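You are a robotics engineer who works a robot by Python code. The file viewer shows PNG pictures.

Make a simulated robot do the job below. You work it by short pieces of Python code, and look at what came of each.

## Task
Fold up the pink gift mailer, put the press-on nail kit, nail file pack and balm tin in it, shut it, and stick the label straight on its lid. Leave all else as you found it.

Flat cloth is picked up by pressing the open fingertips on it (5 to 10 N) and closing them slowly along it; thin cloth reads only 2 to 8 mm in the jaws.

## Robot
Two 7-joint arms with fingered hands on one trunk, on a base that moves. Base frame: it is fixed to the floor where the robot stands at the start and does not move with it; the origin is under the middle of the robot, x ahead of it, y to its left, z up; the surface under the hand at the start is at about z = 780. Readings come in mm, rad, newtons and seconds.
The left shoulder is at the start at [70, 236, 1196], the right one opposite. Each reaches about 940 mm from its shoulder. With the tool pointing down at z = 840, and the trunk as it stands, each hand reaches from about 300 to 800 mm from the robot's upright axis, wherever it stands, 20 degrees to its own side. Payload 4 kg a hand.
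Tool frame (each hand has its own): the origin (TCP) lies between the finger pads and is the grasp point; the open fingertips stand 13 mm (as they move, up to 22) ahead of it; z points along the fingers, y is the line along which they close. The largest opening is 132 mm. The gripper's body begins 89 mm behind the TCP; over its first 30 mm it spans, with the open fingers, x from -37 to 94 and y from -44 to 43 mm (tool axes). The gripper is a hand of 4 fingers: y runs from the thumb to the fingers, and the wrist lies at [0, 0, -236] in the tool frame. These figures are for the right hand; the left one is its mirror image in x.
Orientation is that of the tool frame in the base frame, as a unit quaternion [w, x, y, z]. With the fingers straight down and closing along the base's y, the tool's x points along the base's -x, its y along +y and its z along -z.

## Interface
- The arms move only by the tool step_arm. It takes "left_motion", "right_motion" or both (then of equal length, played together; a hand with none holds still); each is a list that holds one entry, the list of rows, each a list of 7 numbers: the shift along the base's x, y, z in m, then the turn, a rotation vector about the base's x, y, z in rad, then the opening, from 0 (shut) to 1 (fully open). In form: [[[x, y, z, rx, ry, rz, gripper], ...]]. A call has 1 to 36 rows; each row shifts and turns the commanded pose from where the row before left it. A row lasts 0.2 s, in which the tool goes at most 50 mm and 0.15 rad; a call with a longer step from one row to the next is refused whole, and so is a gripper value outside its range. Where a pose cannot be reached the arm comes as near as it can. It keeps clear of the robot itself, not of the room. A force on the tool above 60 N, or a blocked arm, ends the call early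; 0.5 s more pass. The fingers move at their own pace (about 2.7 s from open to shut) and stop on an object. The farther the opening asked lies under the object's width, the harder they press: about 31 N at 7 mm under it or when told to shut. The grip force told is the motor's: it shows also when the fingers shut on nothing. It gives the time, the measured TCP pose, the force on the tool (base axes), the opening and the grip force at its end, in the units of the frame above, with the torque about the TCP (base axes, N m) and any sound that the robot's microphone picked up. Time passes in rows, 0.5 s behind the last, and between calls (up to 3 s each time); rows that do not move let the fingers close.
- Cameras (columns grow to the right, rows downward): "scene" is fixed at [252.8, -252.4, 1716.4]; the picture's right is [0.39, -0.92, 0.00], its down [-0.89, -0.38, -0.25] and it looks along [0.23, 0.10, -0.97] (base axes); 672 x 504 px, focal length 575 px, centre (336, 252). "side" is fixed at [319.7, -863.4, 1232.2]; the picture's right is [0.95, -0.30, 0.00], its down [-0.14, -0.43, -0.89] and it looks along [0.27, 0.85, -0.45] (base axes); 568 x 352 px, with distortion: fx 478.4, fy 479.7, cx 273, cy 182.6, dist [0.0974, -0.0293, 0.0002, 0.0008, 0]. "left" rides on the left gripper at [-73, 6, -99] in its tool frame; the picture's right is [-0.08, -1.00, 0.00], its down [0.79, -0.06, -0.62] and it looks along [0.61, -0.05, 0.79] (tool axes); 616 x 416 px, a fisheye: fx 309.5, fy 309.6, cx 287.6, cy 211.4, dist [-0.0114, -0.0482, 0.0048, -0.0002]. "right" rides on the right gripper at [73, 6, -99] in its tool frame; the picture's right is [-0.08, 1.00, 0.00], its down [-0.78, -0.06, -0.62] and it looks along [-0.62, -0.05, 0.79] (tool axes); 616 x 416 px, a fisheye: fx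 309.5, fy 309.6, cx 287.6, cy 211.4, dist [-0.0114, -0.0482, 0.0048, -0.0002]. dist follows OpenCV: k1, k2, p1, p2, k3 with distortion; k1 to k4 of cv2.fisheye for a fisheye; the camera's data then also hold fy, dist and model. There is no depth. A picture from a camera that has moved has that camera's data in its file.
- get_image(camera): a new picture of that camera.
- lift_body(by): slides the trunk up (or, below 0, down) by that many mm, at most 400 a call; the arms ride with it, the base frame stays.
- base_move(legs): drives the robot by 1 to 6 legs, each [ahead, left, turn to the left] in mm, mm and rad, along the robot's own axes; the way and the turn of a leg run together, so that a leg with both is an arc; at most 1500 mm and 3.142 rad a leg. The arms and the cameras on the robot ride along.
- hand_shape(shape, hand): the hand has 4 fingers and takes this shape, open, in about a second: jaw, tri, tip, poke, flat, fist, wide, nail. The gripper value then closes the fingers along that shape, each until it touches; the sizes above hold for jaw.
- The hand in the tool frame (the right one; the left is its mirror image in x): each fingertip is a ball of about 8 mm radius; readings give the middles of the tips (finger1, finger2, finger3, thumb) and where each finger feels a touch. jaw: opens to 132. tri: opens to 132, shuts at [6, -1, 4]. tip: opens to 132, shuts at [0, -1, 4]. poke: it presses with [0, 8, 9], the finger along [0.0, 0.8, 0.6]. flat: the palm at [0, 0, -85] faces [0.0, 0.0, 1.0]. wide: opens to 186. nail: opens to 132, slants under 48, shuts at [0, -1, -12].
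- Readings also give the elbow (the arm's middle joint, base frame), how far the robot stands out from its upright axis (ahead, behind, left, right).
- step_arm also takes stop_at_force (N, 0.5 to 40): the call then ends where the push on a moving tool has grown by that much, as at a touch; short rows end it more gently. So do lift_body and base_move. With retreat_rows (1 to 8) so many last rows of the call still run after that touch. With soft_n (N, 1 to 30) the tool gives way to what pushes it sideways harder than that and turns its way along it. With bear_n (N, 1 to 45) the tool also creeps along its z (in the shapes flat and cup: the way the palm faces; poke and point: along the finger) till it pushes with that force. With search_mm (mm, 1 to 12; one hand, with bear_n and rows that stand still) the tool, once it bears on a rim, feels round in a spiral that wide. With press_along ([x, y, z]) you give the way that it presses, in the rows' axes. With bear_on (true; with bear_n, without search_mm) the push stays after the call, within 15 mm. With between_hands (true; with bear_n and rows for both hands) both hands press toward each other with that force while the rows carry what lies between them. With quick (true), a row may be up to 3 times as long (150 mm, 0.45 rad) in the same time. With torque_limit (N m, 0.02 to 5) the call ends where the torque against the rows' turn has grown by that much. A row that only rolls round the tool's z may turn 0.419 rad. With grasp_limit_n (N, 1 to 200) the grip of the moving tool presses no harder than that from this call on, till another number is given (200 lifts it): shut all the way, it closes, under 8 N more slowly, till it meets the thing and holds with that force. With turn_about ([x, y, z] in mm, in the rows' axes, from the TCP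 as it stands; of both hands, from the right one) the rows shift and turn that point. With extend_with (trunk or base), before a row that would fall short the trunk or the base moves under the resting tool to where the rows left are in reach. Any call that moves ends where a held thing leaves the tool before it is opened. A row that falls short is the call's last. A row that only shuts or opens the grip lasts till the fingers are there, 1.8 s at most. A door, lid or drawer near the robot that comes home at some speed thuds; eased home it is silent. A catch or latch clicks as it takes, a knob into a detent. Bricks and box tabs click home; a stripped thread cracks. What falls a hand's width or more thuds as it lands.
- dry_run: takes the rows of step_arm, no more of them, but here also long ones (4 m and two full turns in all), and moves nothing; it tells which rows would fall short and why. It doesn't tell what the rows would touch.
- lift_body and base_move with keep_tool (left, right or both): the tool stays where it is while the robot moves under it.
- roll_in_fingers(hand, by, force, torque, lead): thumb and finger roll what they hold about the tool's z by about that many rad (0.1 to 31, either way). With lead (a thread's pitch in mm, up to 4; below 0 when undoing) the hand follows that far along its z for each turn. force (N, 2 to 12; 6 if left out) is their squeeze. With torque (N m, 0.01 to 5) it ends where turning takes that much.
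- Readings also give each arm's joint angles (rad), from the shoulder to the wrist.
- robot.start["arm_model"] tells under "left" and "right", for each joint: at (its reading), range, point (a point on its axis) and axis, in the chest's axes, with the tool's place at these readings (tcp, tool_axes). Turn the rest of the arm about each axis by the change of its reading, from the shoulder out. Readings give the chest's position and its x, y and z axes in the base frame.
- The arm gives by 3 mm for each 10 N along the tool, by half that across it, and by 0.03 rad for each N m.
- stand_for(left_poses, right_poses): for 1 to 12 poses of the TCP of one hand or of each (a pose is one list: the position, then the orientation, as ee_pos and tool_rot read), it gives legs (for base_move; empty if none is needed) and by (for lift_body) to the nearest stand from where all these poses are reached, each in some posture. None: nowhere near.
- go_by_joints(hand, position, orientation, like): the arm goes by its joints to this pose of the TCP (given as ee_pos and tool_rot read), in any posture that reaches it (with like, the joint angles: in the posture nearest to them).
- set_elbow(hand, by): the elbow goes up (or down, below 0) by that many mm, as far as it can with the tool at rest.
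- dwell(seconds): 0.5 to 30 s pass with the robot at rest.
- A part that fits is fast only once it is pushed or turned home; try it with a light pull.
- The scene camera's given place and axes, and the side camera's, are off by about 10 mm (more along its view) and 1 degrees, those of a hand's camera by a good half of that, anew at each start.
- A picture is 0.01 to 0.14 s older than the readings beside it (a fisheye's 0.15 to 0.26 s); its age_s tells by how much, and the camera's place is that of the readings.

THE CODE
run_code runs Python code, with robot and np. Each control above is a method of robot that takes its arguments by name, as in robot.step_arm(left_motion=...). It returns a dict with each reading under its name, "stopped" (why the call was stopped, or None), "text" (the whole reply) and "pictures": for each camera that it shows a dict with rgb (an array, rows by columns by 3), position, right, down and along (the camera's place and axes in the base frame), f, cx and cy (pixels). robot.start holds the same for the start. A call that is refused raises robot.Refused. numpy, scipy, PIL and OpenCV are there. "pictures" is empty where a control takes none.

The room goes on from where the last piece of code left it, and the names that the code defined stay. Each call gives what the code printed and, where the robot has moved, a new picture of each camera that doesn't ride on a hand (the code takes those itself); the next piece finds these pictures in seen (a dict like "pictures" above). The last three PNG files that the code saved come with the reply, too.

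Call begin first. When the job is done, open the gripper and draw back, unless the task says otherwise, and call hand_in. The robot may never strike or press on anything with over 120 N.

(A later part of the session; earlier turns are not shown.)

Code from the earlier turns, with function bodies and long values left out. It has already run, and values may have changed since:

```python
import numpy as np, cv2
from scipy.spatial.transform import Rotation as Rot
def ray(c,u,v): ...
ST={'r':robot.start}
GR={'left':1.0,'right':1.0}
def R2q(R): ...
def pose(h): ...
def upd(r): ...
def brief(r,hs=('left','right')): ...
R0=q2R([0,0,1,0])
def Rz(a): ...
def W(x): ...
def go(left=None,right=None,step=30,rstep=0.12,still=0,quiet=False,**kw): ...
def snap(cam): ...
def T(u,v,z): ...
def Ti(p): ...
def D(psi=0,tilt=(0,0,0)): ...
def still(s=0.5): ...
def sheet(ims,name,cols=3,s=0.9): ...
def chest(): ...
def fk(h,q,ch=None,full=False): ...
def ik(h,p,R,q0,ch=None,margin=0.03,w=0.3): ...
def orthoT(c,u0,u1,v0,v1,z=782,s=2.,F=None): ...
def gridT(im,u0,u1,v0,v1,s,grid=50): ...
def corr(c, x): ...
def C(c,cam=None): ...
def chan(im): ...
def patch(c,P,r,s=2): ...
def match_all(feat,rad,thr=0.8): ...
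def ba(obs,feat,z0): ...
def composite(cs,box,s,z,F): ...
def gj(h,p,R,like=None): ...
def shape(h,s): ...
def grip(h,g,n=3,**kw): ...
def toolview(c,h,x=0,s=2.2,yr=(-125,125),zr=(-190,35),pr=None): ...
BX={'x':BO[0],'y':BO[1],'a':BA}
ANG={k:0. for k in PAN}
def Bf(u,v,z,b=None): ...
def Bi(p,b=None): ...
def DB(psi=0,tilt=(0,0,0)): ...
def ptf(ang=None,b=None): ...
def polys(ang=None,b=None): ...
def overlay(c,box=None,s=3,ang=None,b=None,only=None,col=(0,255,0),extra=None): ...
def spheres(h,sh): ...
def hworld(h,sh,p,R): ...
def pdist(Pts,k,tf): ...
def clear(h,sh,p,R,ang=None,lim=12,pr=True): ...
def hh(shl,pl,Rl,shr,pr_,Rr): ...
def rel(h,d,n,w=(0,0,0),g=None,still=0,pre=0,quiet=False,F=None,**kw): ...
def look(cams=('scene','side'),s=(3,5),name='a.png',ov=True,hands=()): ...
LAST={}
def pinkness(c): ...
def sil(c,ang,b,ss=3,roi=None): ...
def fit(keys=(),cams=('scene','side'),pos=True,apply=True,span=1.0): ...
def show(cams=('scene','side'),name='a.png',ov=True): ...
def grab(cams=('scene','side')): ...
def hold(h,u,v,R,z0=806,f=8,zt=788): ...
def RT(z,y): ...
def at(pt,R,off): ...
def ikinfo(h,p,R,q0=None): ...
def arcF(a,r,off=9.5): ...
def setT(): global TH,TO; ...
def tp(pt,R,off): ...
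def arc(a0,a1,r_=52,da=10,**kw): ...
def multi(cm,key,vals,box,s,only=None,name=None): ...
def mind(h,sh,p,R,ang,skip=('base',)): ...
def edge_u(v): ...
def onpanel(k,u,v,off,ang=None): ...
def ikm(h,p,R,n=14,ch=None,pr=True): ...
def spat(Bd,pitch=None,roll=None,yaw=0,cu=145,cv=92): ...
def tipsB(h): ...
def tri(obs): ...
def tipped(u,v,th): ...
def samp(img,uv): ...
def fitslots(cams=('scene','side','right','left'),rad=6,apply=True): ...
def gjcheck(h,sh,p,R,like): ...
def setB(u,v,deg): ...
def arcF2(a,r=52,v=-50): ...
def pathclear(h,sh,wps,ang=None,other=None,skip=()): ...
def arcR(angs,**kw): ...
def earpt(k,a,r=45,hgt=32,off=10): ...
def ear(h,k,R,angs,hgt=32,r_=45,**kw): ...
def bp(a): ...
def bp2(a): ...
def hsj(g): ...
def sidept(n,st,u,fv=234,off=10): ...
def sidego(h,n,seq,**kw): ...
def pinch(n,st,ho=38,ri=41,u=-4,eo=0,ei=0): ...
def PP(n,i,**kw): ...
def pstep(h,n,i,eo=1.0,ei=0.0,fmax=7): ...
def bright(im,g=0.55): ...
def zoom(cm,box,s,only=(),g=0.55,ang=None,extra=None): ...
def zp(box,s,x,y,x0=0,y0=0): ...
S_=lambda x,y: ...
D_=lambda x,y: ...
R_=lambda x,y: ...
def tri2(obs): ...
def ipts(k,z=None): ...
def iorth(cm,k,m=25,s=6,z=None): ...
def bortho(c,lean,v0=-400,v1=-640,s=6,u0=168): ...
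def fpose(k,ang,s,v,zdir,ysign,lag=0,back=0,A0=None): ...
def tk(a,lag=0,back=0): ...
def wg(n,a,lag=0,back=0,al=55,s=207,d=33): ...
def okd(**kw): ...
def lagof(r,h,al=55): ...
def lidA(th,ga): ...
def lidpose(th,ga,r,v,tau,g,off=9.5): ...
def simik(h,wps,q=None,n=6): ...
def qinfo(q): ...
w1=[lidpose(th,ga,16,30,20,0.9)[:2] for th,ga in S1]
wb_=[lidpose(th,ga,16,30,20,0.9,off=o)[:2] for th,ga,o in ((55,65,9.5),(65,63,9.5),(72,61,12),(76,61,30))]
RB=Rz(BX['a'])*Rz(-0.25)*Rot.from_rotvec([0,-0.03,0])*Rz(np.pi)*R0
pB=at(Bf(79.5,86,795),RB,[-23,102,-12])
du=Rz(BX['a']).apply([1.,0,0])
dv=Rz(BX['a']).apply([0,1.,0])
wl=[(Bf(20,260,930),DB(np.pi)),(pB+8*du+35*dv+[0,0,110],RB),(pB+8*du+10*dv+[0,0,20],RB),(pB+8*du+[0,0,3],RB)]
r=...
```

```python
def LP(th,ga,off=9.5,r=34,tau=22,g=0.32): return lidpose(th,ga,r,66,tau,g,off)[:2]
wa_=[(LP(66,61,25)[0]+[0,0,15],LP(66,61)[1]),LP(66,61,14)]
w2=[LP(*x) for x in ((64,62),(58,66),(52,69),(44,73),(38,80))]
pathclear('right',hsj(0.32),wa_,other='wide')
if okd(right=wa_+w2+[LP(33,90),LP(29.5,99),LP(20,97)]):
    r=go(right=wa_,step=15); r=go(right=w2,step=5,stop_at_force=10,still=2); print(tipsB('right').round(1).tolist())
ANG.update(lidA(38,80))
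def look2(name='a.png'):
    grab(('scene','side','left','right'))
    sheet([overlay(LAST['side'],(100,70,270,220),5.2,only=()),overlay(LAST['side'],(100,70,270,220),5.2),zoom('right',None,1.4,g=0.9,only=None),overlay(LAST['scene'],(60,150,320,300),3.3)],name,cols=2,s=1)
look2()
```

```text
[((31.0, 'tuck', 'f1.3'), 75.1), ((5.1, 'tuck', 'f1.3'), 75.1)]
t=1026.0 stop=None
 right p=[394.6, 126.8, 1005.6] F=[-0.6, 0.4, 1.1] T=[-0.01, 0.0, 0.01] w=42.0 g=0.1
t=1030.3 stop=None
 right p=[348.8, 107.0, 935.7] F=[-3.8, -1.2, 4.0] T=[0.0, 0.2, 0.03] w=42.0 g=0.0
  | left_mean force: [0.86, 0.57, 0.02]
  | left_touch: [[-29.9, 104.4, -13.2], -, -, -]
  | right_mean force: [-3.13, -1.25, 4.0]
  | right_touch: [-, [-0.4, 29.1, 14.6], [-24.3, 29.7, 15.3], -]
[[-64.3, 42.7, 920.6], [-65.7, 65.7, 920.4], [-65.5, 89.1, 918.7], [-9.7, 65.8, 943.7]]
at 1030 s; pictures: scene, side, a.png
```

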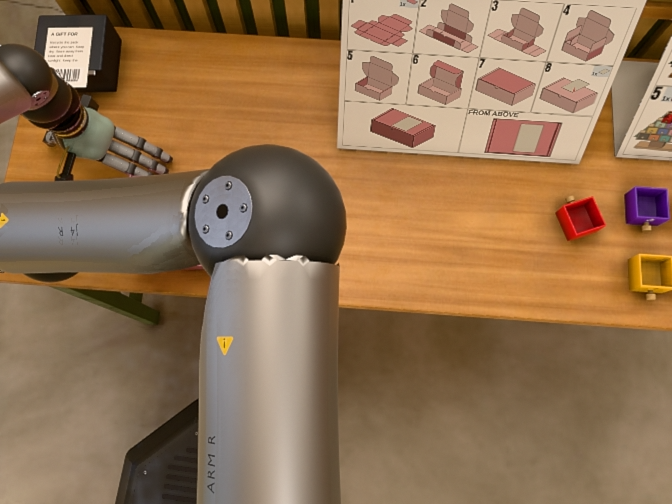

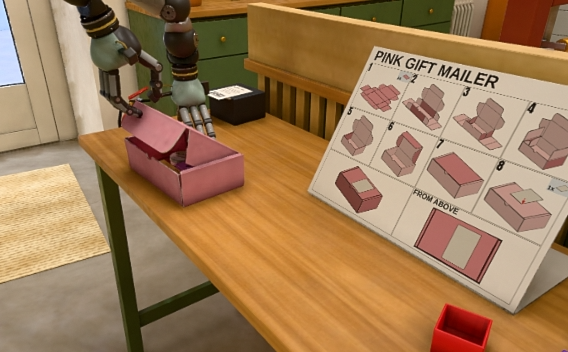

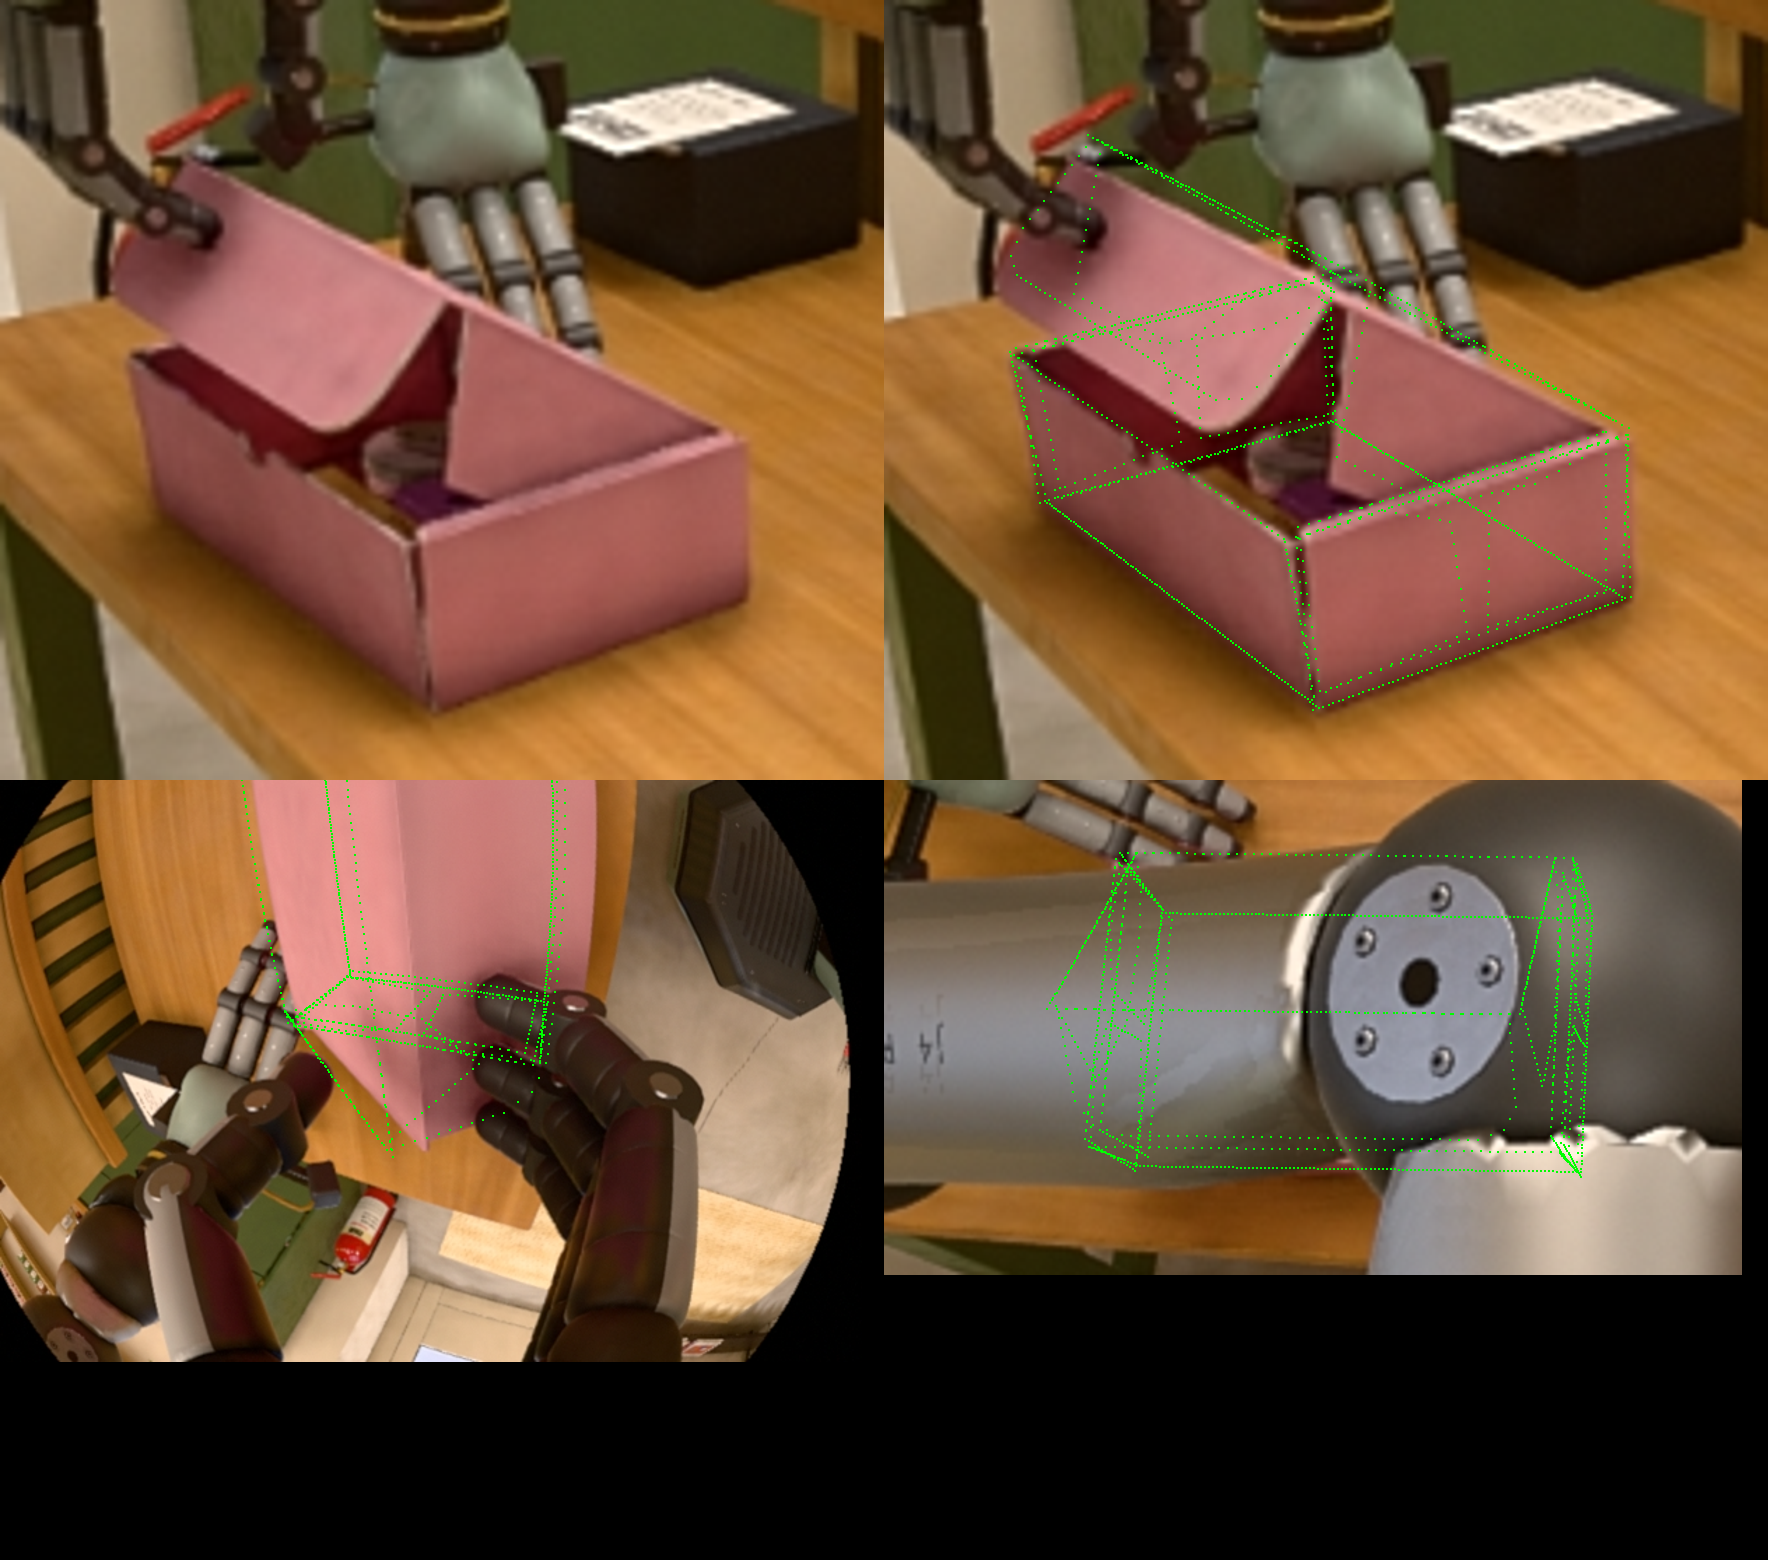

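```python
from scipy.optimize import least_squares
def linefit(cons,keys,pos=False,apply=True):
    def un(x):
        a=dict(ANG); b=dict(BX); i=0
        if pos: b['x']+=x[0]; b['y']+=x[1]; b['a']+=x[2]/150; i=3
        for k,v in zip(keys,x[i:]): a[k]+=v
        return a,b
    def f(x):
        a,b=un(x); tf=ptf(a,b); out=[]
        for c,uv,k,p0,p1 in cons:
            Rm,t=tf[k]; P0=Rm@np.array(p0,float)+t; o=np.asarray(c['position'],float); d=ray(c,*uv); d=d/np.linalg.norm(d)
            if p1 is None:
                e=(P0-o)-d*((P0-o)@d); out+=list(e)
            else:
                P1=Rm@np.array(p1,float)+t; n=np.cross(d,P1-P0); out.append((P0-o)@n/np.linalg.norm(n))
        return np.array(out+list(0.02*x))
    s=least_squares(f,np.zeros(len(keys)+3*pos)); a,b=un(s.x); print(s.x.round(1),'res',f(s.x)[:-len(s.x)].round(1))
    if apply: ANG.update(a); BX.update(b)
def lidstate():
    print('theta %.1f tuck %.1f B %.1f'%(180-ANG['B']-ANG['lid'],ANG['tuck'],ANG['B']),'tip',Bi(onpanel('tuck',335,0,-0.85))[[0,2]].round(1),'crease',Bi(onpanel('tuck',273,0,0))[[0,2]].round(1),'wall',Bi(onpanel('F',-137,0,0.85))[[0,2]].round(1))
    tf=ptf(); Rm,t=tf['tuck']; r=ST['r']; p,R=pose('right'); q=Rm.T@(p+R.apply(r['right_fingertips'][1])-t); print('finger r %.1f off %.1f'%(q[0]-273,q[2]),end=' ')
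    Rm,t=tf['lid']; q=Rm.T@(p+R.apply(r['right_fingertips'][3])-t); print('thumb s %.1f off %.1f'%(q[0]-138.5,q[2]))
cD,cR=LAST['side'],LAST['right']
D5=lambda x,y:zp((100,70),5.2,x,y); R14=lambda x,y:zp((0,0),1.4,x,y,0,780)
CR=('tuck',(273,-98,-.85),(273,98,-.85)); TP=('tuck',(335,-80,-.85),(335,80,-.85)); HG=('lid',(138.5,-100,-.85),(138.5,100,-.85))
cons=[(cD,D5(447,301),'tuck',(273,-98,-.85),None),(cD,D5(300,424),*TP),(cD,D5(150,322),*TP),(cD,D5(447,458),'WR',(246,-161.5,-.85),None),
      (cR,R14(392,785),*CR),(cR,R14(424,1145),*CR),(cR,R14(597,785),*TP),(cR,R14(590,950),*TP),(cR,R14(251,785),*HG),(cR,R14(272,930),*HG)]
linefit(cons,('B','lid','tuck')); lidstate()
sheet([overlay(LAST['side'],(100,70,270,220),5.2),zoom('right',None,1.4,g=0.9,only=None)],'a.png',cols=2,s=1)
```

```text
[ 3.8 -0.7 -3.2] res [-1.1  1.3  3.1  2.5  1.2 -2.9 -2.5 -6.4 -0.8  0.7  0.1  0.3  1.4  0. ]
theta 34.9 tuck 76.8 B 89.4 tip [-88.4 887.5] crease [-41.6 928.3] wall [-73.2 849.7]
finger r 23.2 off -10.2 thumb s 117.1 off -30.9
at 1030 s; pictures: a.png
```

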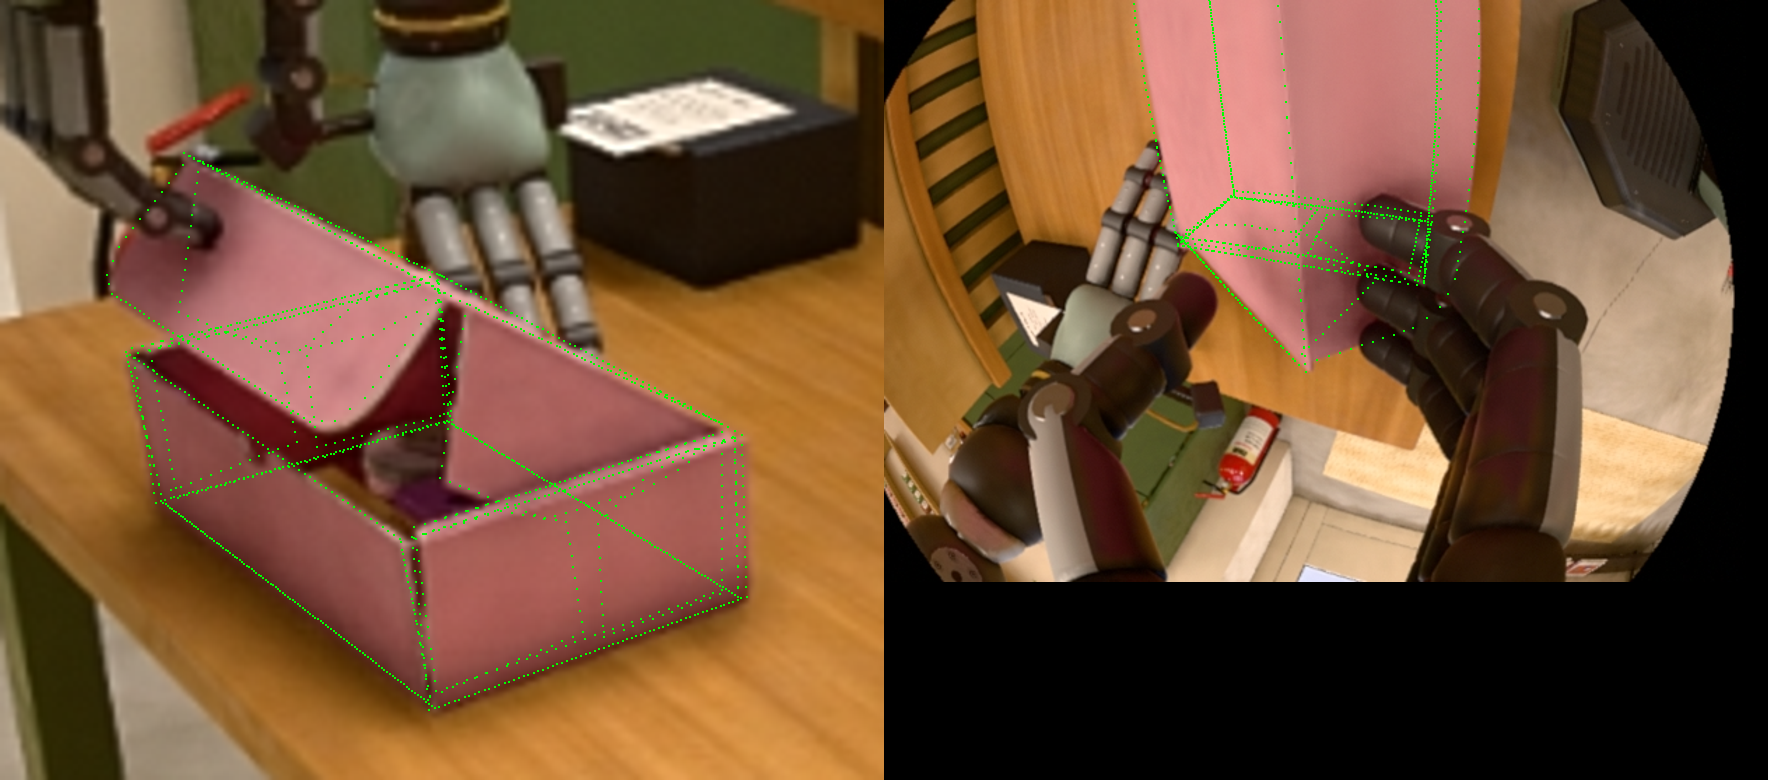

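```python
ANG['B']=88.5
wb_=[LP(42,70,r=25),LP(50,65,r=27),LP(57,62,r=28,off=11),LP(62,62,r=32,off=22)]
r=go(right=wb_,step=8)
r=go(right=[LP(60,62,r=52,off=20)],step=10,still=2)
ANG.update(lidA(58,62))
grab(('scene','side','left','right')); fit(('lid','tuck'),cams=('side','right'),pos=False,span=0.5); lidstate(); look2()
```

```text
t=1033.2 stop=None
 right p=[388.2, 122.5, 1007.5] F=[-0.7, -0.4, -0.8] T=[0.0, -0.01, -0.01] w=41.3 g=0.0
t=1034.3 stop=None
 right p=[362.3, 113.2, 1002.3] F=[-0.1, -0.1, 0.0] T=[-0.01, 0.0, -0.02] w=41.3 g=0.1
  | left_mean force: [-0.39, 0.15, -0.07]
  | right_mean force: [-0.14, 0.23, -0.31]
fit d [ 1.1 -1.2] {'lid': np.float64(34.6), 'tuck': np.float64(60.8)} pose in B0 [-22.2  30.2] 6.3
theta 56.9 tuck 60.8 B 88.5 tip [-65.6 960.7] crease [ -3.7 964. ] wall [-73.2 849.7]
finger r 45.1 off -25.2 thumb s 168.5 off -32.7
at 1034 s; pictures: scene, side, a.png
```

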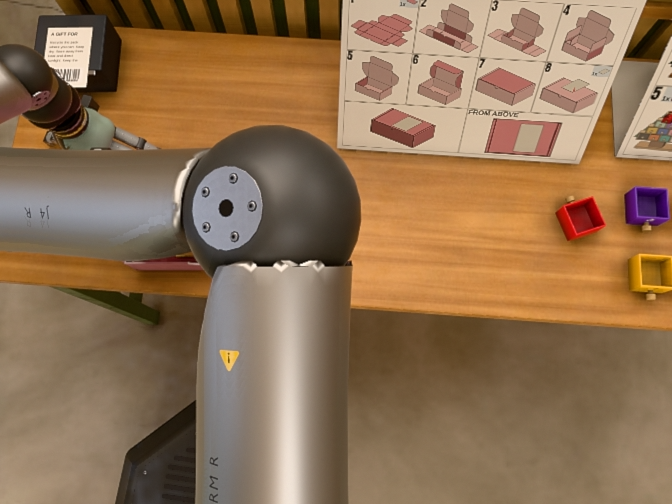

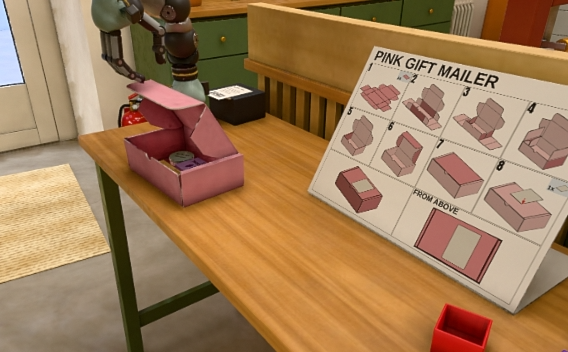

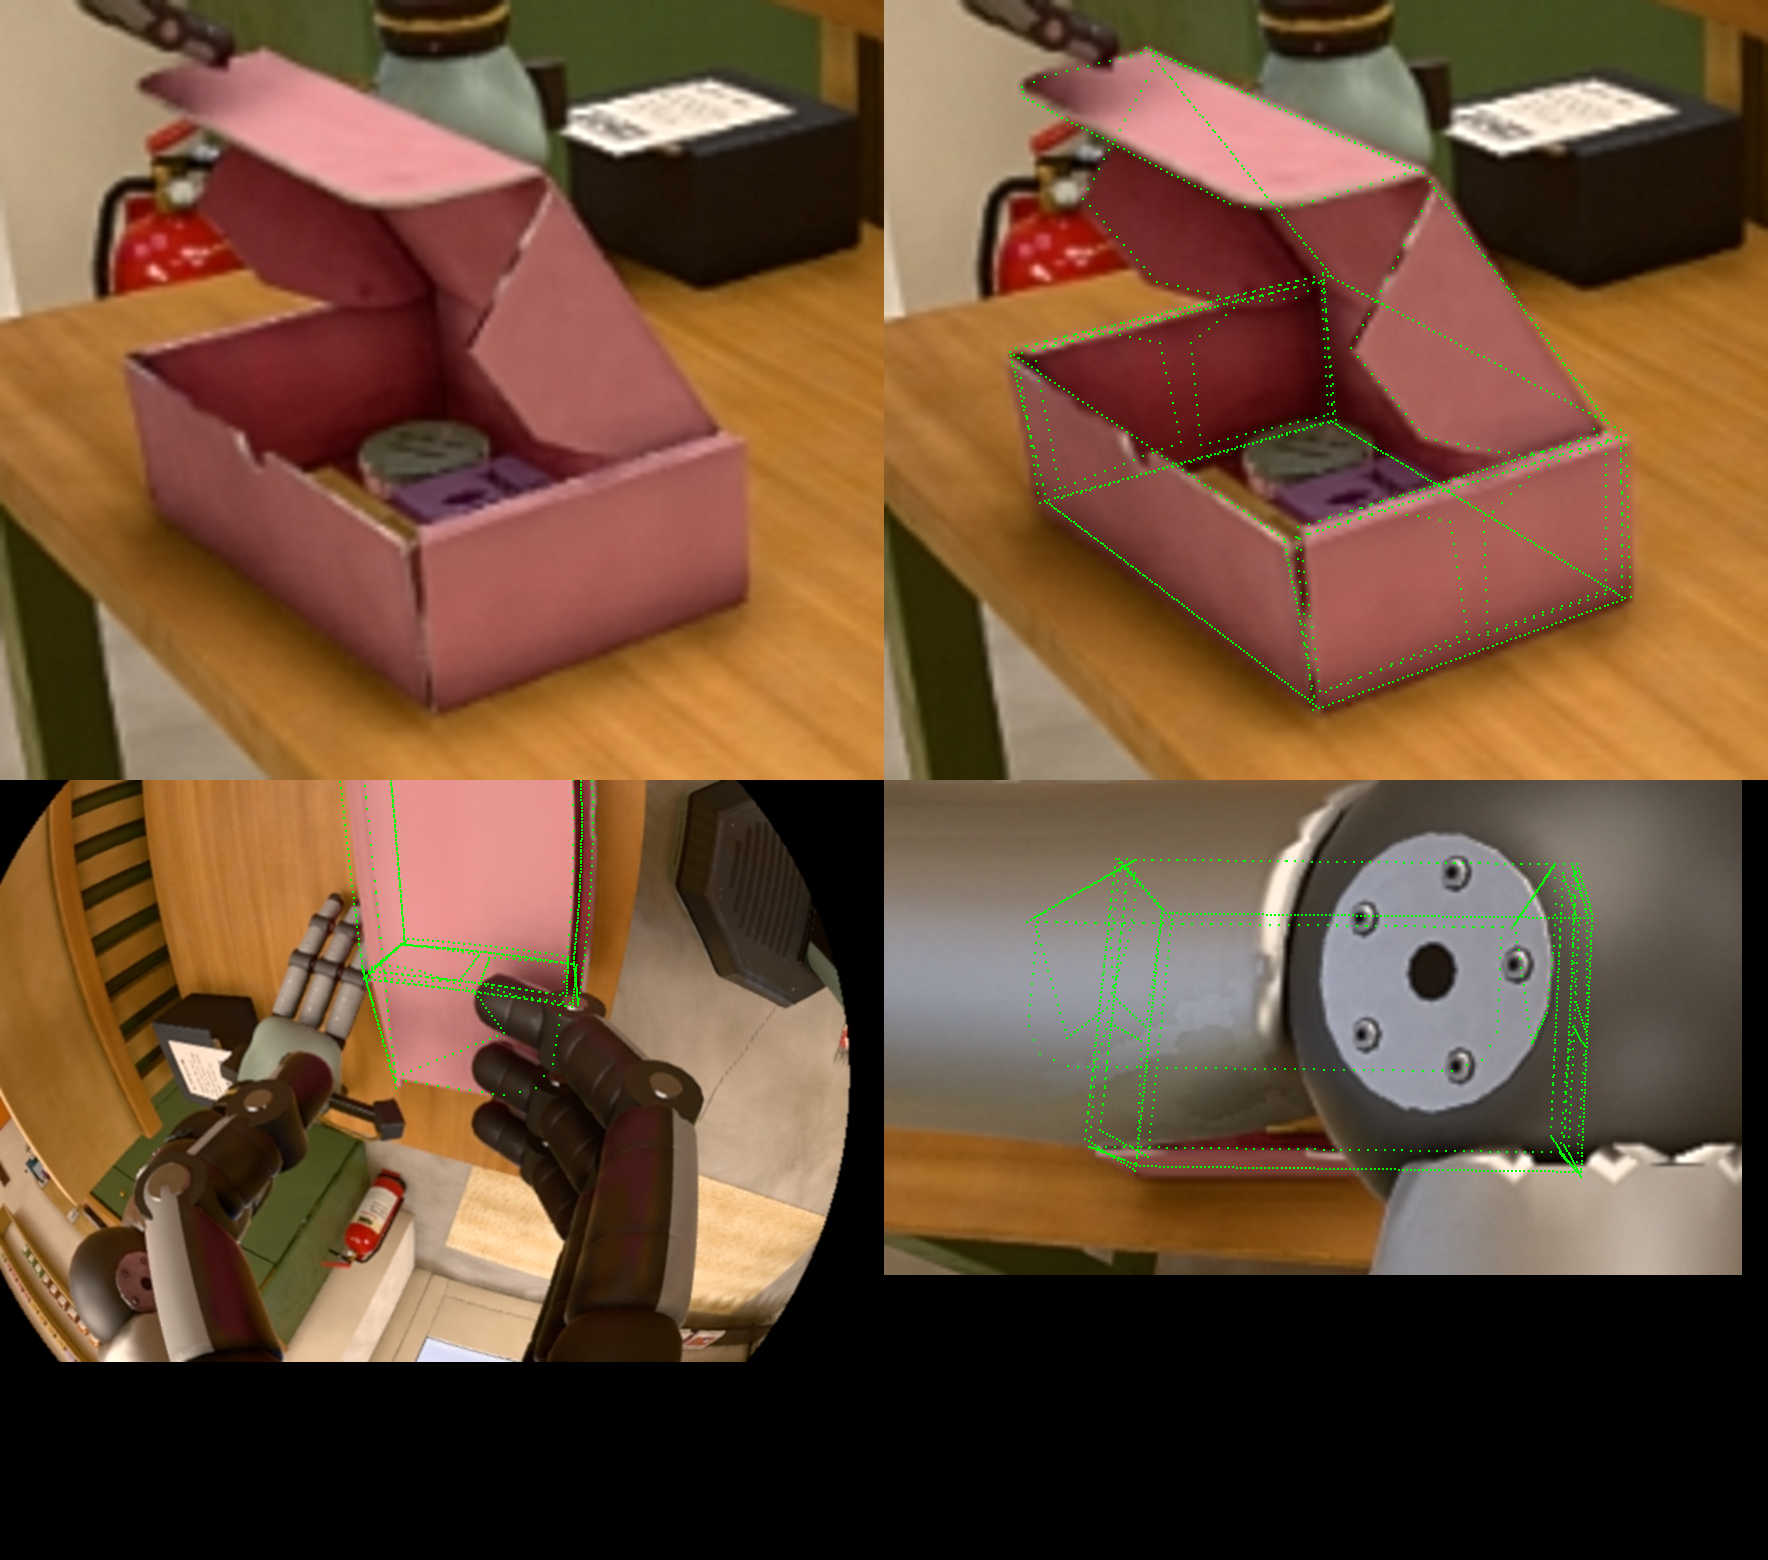

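```python
import inspect
print(ANG)
print(GR)
look2()
```

```text
{'base': 0.0, 'F': 85, 'B': 88.5, 'lid': np.float64(34.625), 'tuck': np.float64(60.75), 'FL': 88, 'BL': 88, 'WL': 90, 'OL': 90, 'SL': 90, 'IL': 90, 'FR': 88, 'BR': 88, 'WR': 88, 'OR': 90, 'SR': 90, 'IR': 90}
{'left': 1.0, 'right': 0.32}
at 1034 s; pictures: a.png
```

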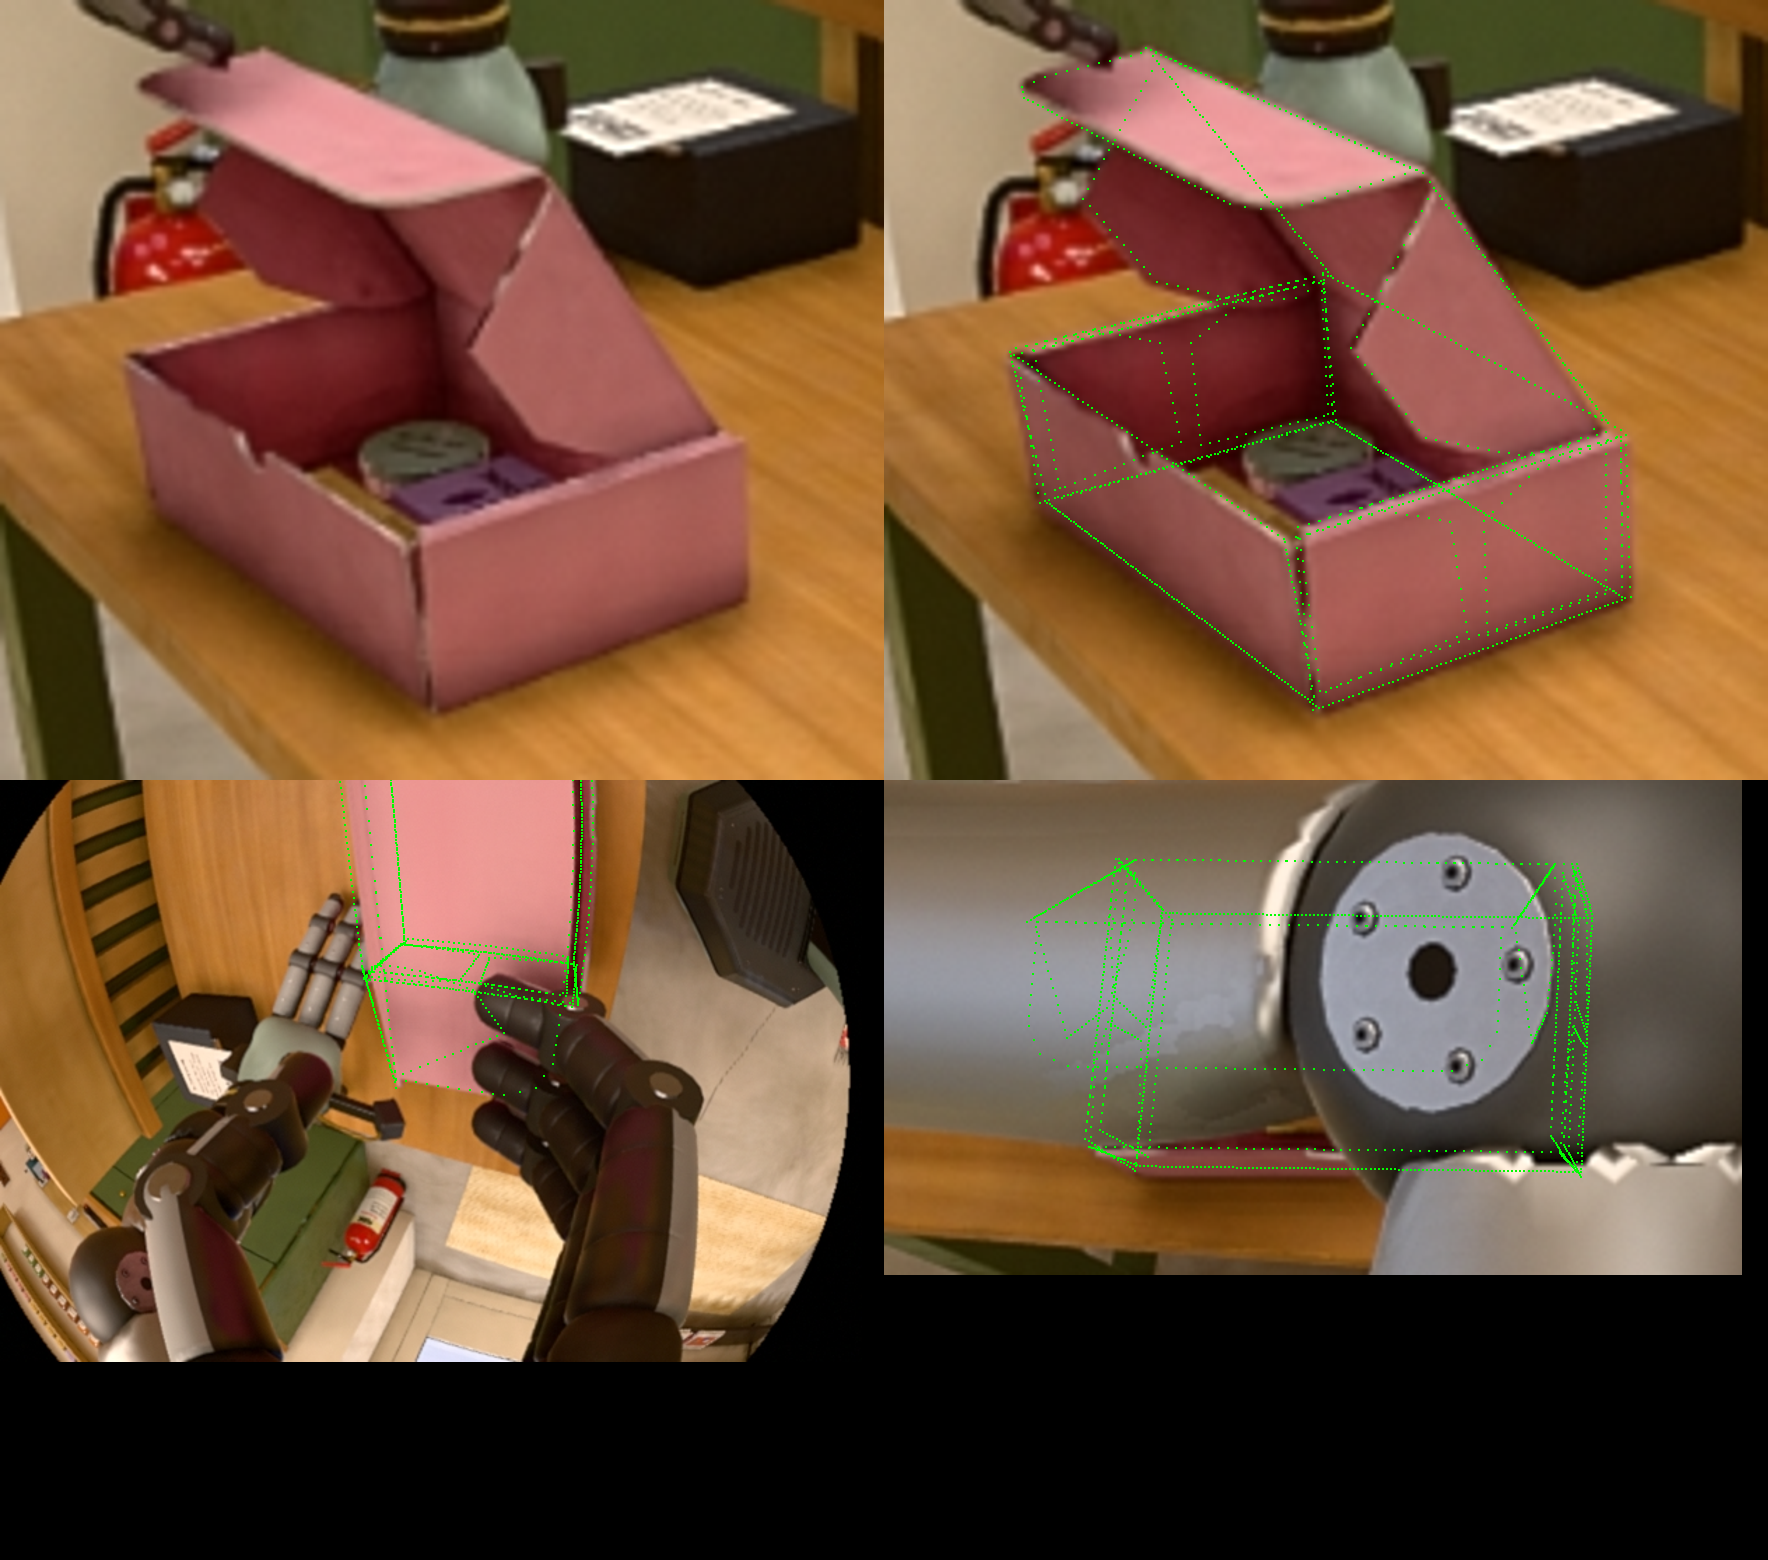

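```python
def rr(th,ga,r0=52,base=(61-57)): return r0-10*np.radians((ga-th)-base)
seq=[(57,61),(52,64),(48,68),(44,73),(40,78)]
wps=[LP(57,61,off=16,r=52)]+[LP(t,g,off=10,r=rr(t,g)) for t,g in seq]
for w in wps: print(Bi(w[0]).round(1))
if okd(right=wps):
    go(right=wps,step=6,still=3)
    ANG.update(lidA(40,78)); lidstate(); look2()
```

```text
[-31.3  66.  992.1]
[-30.9  66.  986.1]
[-39.4  66.  972.2]
[-44.7  66.  959.4]
[-48.3  66.  946. ]
[-50.5  66.  932.9]
t=1038.2 stop=None
 right p=[338.8, 102.5, 932.3] F=[-1.2, 0.0, 1.5] T=[0.01, 0.1, 0.02] w=41.4 g=0.0
  | left_mean force: [0.59, 0.1, -0.09]
  | left_touch: [[-30.4, 103.8, -12.9], -, -, -]
  | right_mean force: [-2.04, 0.16, 1.79]
  | right_touch: [-, -, [-25.6, 30.9, 14.7], -]
theta 40.0 tuck 78.0 B 88.5 tip [-82.6 900.3] crease [-33.2 937.8] wall [-73.2 849.7]
finger r 47.0 off -9.9 thumb s 126.4 off -9.9
at 1038 s; pictures: scene, side, a.png
```

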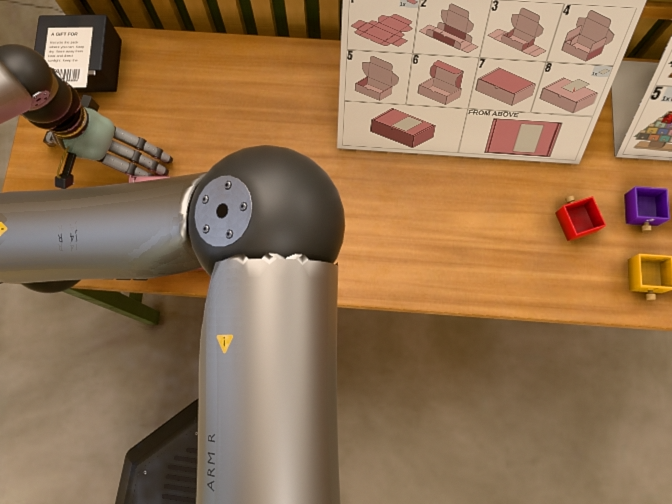

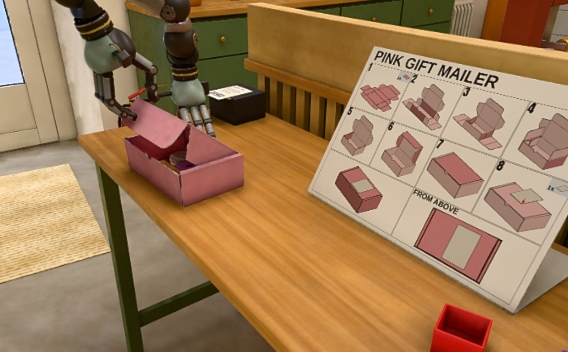

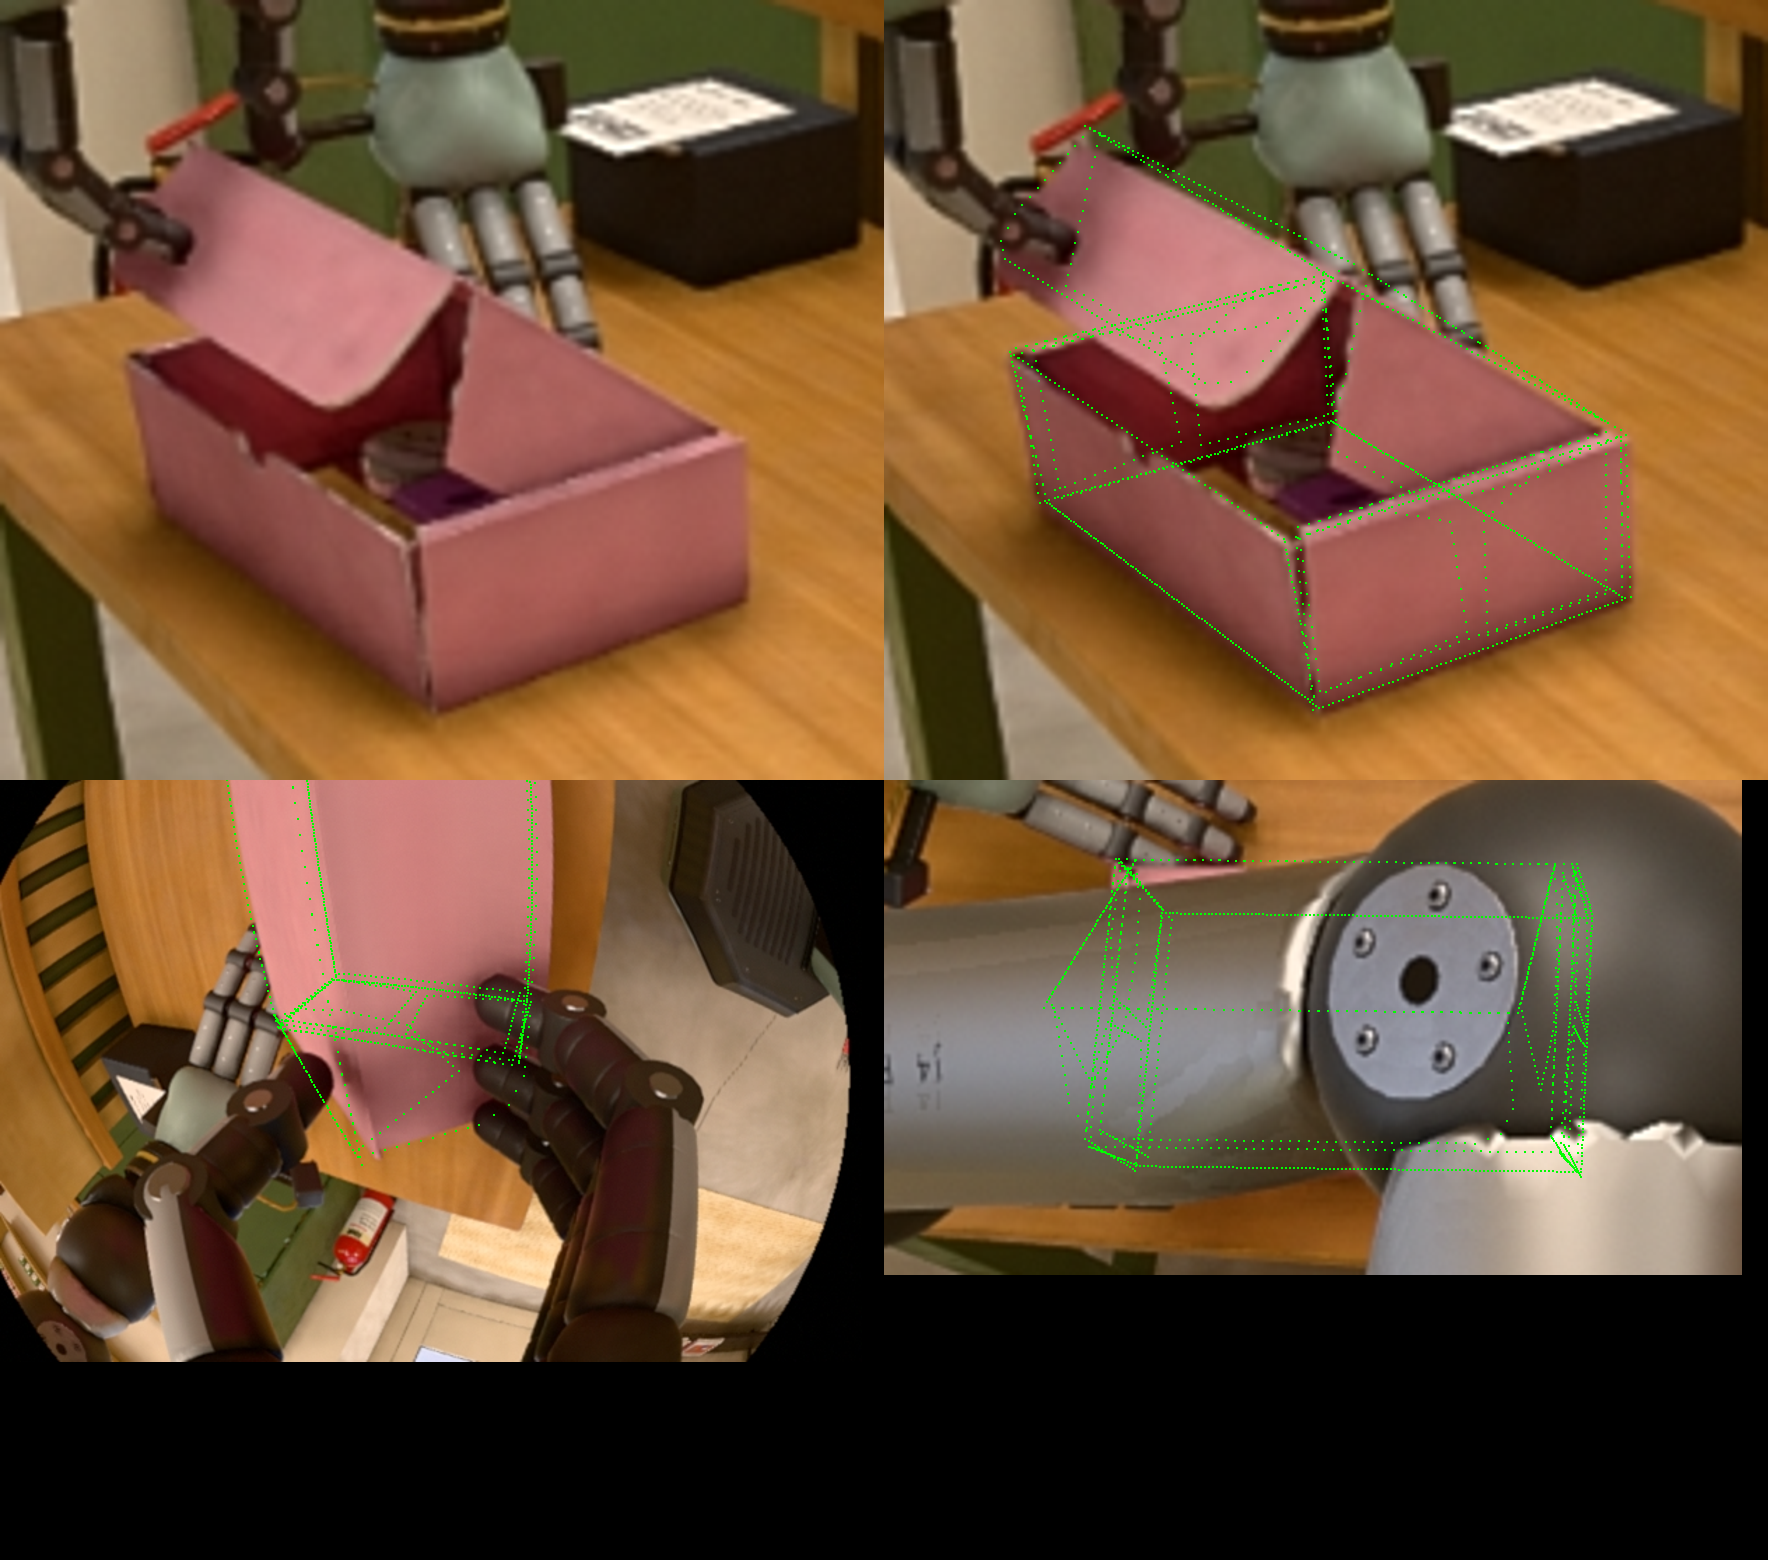

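```python
print(CR,TP,HG)
cs=LAST['side']; cr=LAST['right']
sheet([overlay(cs,(110,85,220,175),8,only=()),zoom('right',(150,0,460,320),2.8,g=0.9,only=())],'a.png',cols=2,s=1)
```

```text
('tuck', (273, -98, -0.85), (273, 98, -0.85)) ('tuck', (335, -80, -0.85), (335, 80, -0.85)) ('lid', (138.5, -100, -0.85), (138.5, 100, -0.85))
at 1038 s; pictures: a.png
```

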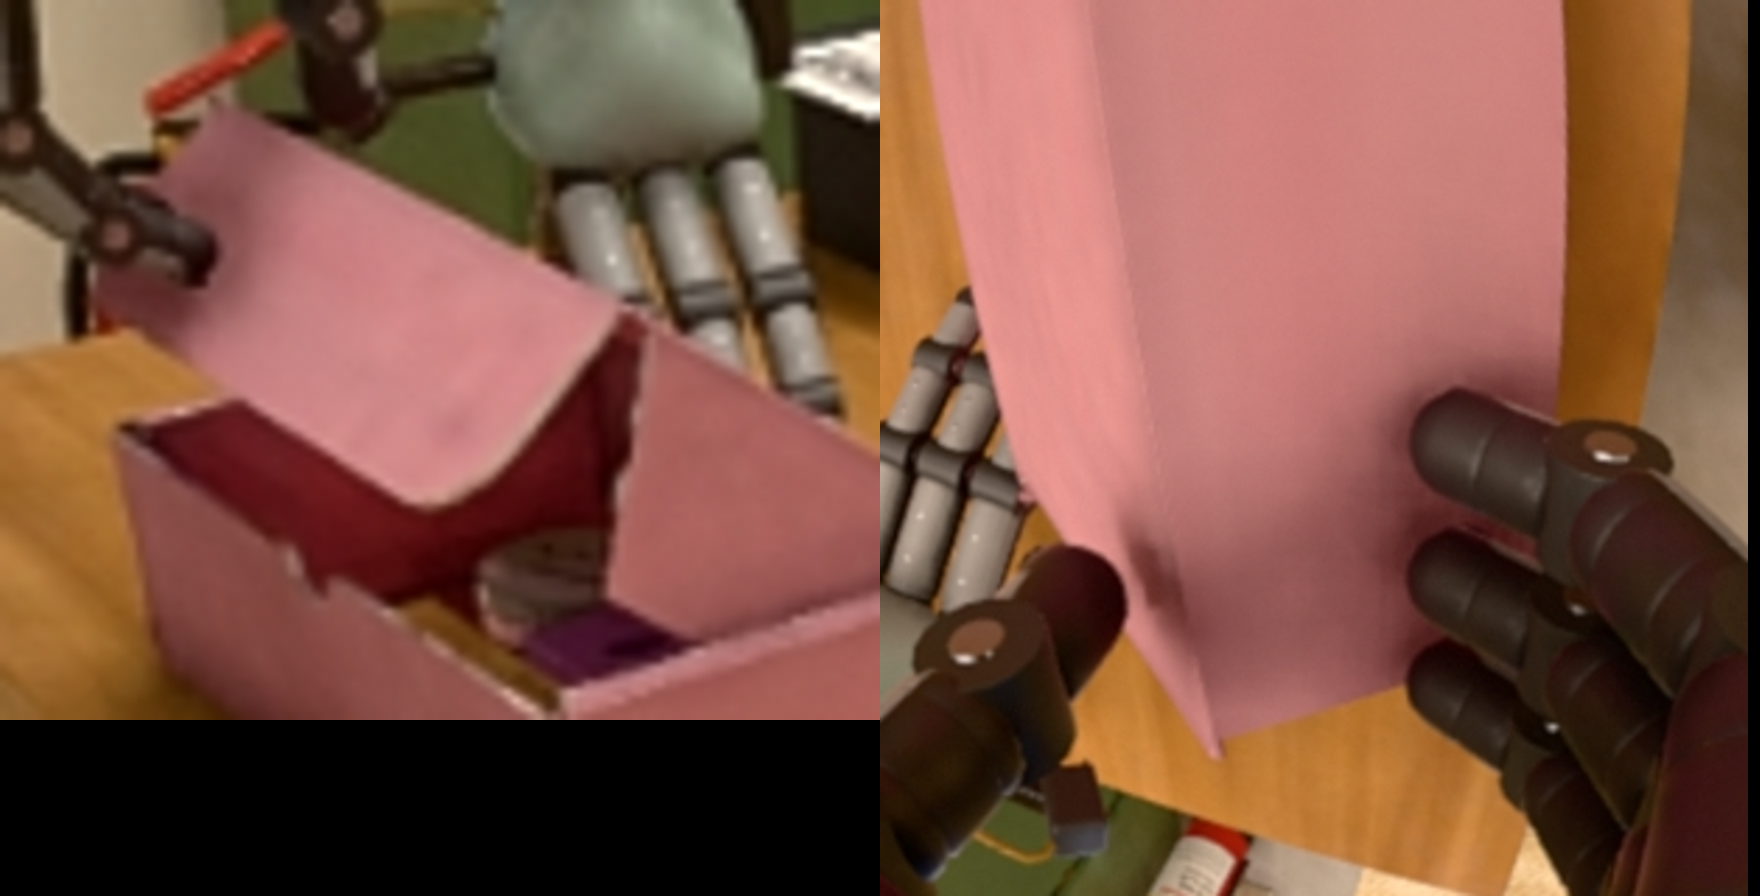

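```python
S8=lambda x,y:zp((110,85),8,x,y); R28=lambda x,y:zp((150,0),2.8,x,y,880,0)
cons=[(cs,S8(300,138),*CR),(cs,S8(580,282),*CR),(cs,S8(240,402),*TP),(cs,S8(380,495),*TP),
      (cr,R28(1090,30),*CR),(cr,R28(1158,480),*CR),(cr,R28(1564,100),*TP),(cr,R28(1560,350),*TP)]
linefit(cons,['lid','tuck']); lidstate()
```

```text
[ 2.8 -1.7] res [-0.2 -0.8  1.5  2.2 -1.7 -1.6  0.1  0.7]
theta 37.2 tuck 76.3 B 88.5 tip [-85.9 894.2] crease [-37.3 932.7] wall [-73.2 849.7]
finger r 40.3 off -12.3 thumb s 125.7 off -16.0
at 1038 s; pictures: none, as the robot has not moved
```

```python
rr2=lambda t,g: rr(t,g,40.3,76.3-37.2)
seq=[(36,81),(35,86),(33.5,91),(32,95)]
wps=[LP(t,g,off=12,r=rr2(t,g)) for t,g in seq]
for w in wps: print(Bi(w[0]).round(1))
if okd(right=wps):
    go(right=wps,step=4,still=3)
    ANG.update(lidA(32,95)); lidstate(); look2()
```

```text
[-50.1  66.  926.7]
[-48.6  66.  921.9]
[-47.2  66.  916.3]
[-46.2  66.  911.5]
t=1040.5 stop=None
 right p=[342.8, 104.7, 912.3] F=[-2.5, -1.0, 2.7] T=[-0.01, 0.13, 0.06] w=41.7 g=0.2
  | left_mean force: [2.04, 0.91, -0.35]
  | left_touch: [[-29.2, 105.4, -12.0], -, -, -]
  | right_mean force: [-3.05, -0.7, 2.32]
  | right_touch: [-, [-1.7, 28.0, 12.8], [-23.2, 29.1, 13.8], -]
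theta 32.0 tuck 95.0 B 88.5 tip [-73.1 867.8] crease [-44.2 922.6] wall [-73.2 849.7]
finger r 36.3 off -12.0 thumb s 109.3 off -12.8
at 1041 s; pictures: scene, side, a.png
```

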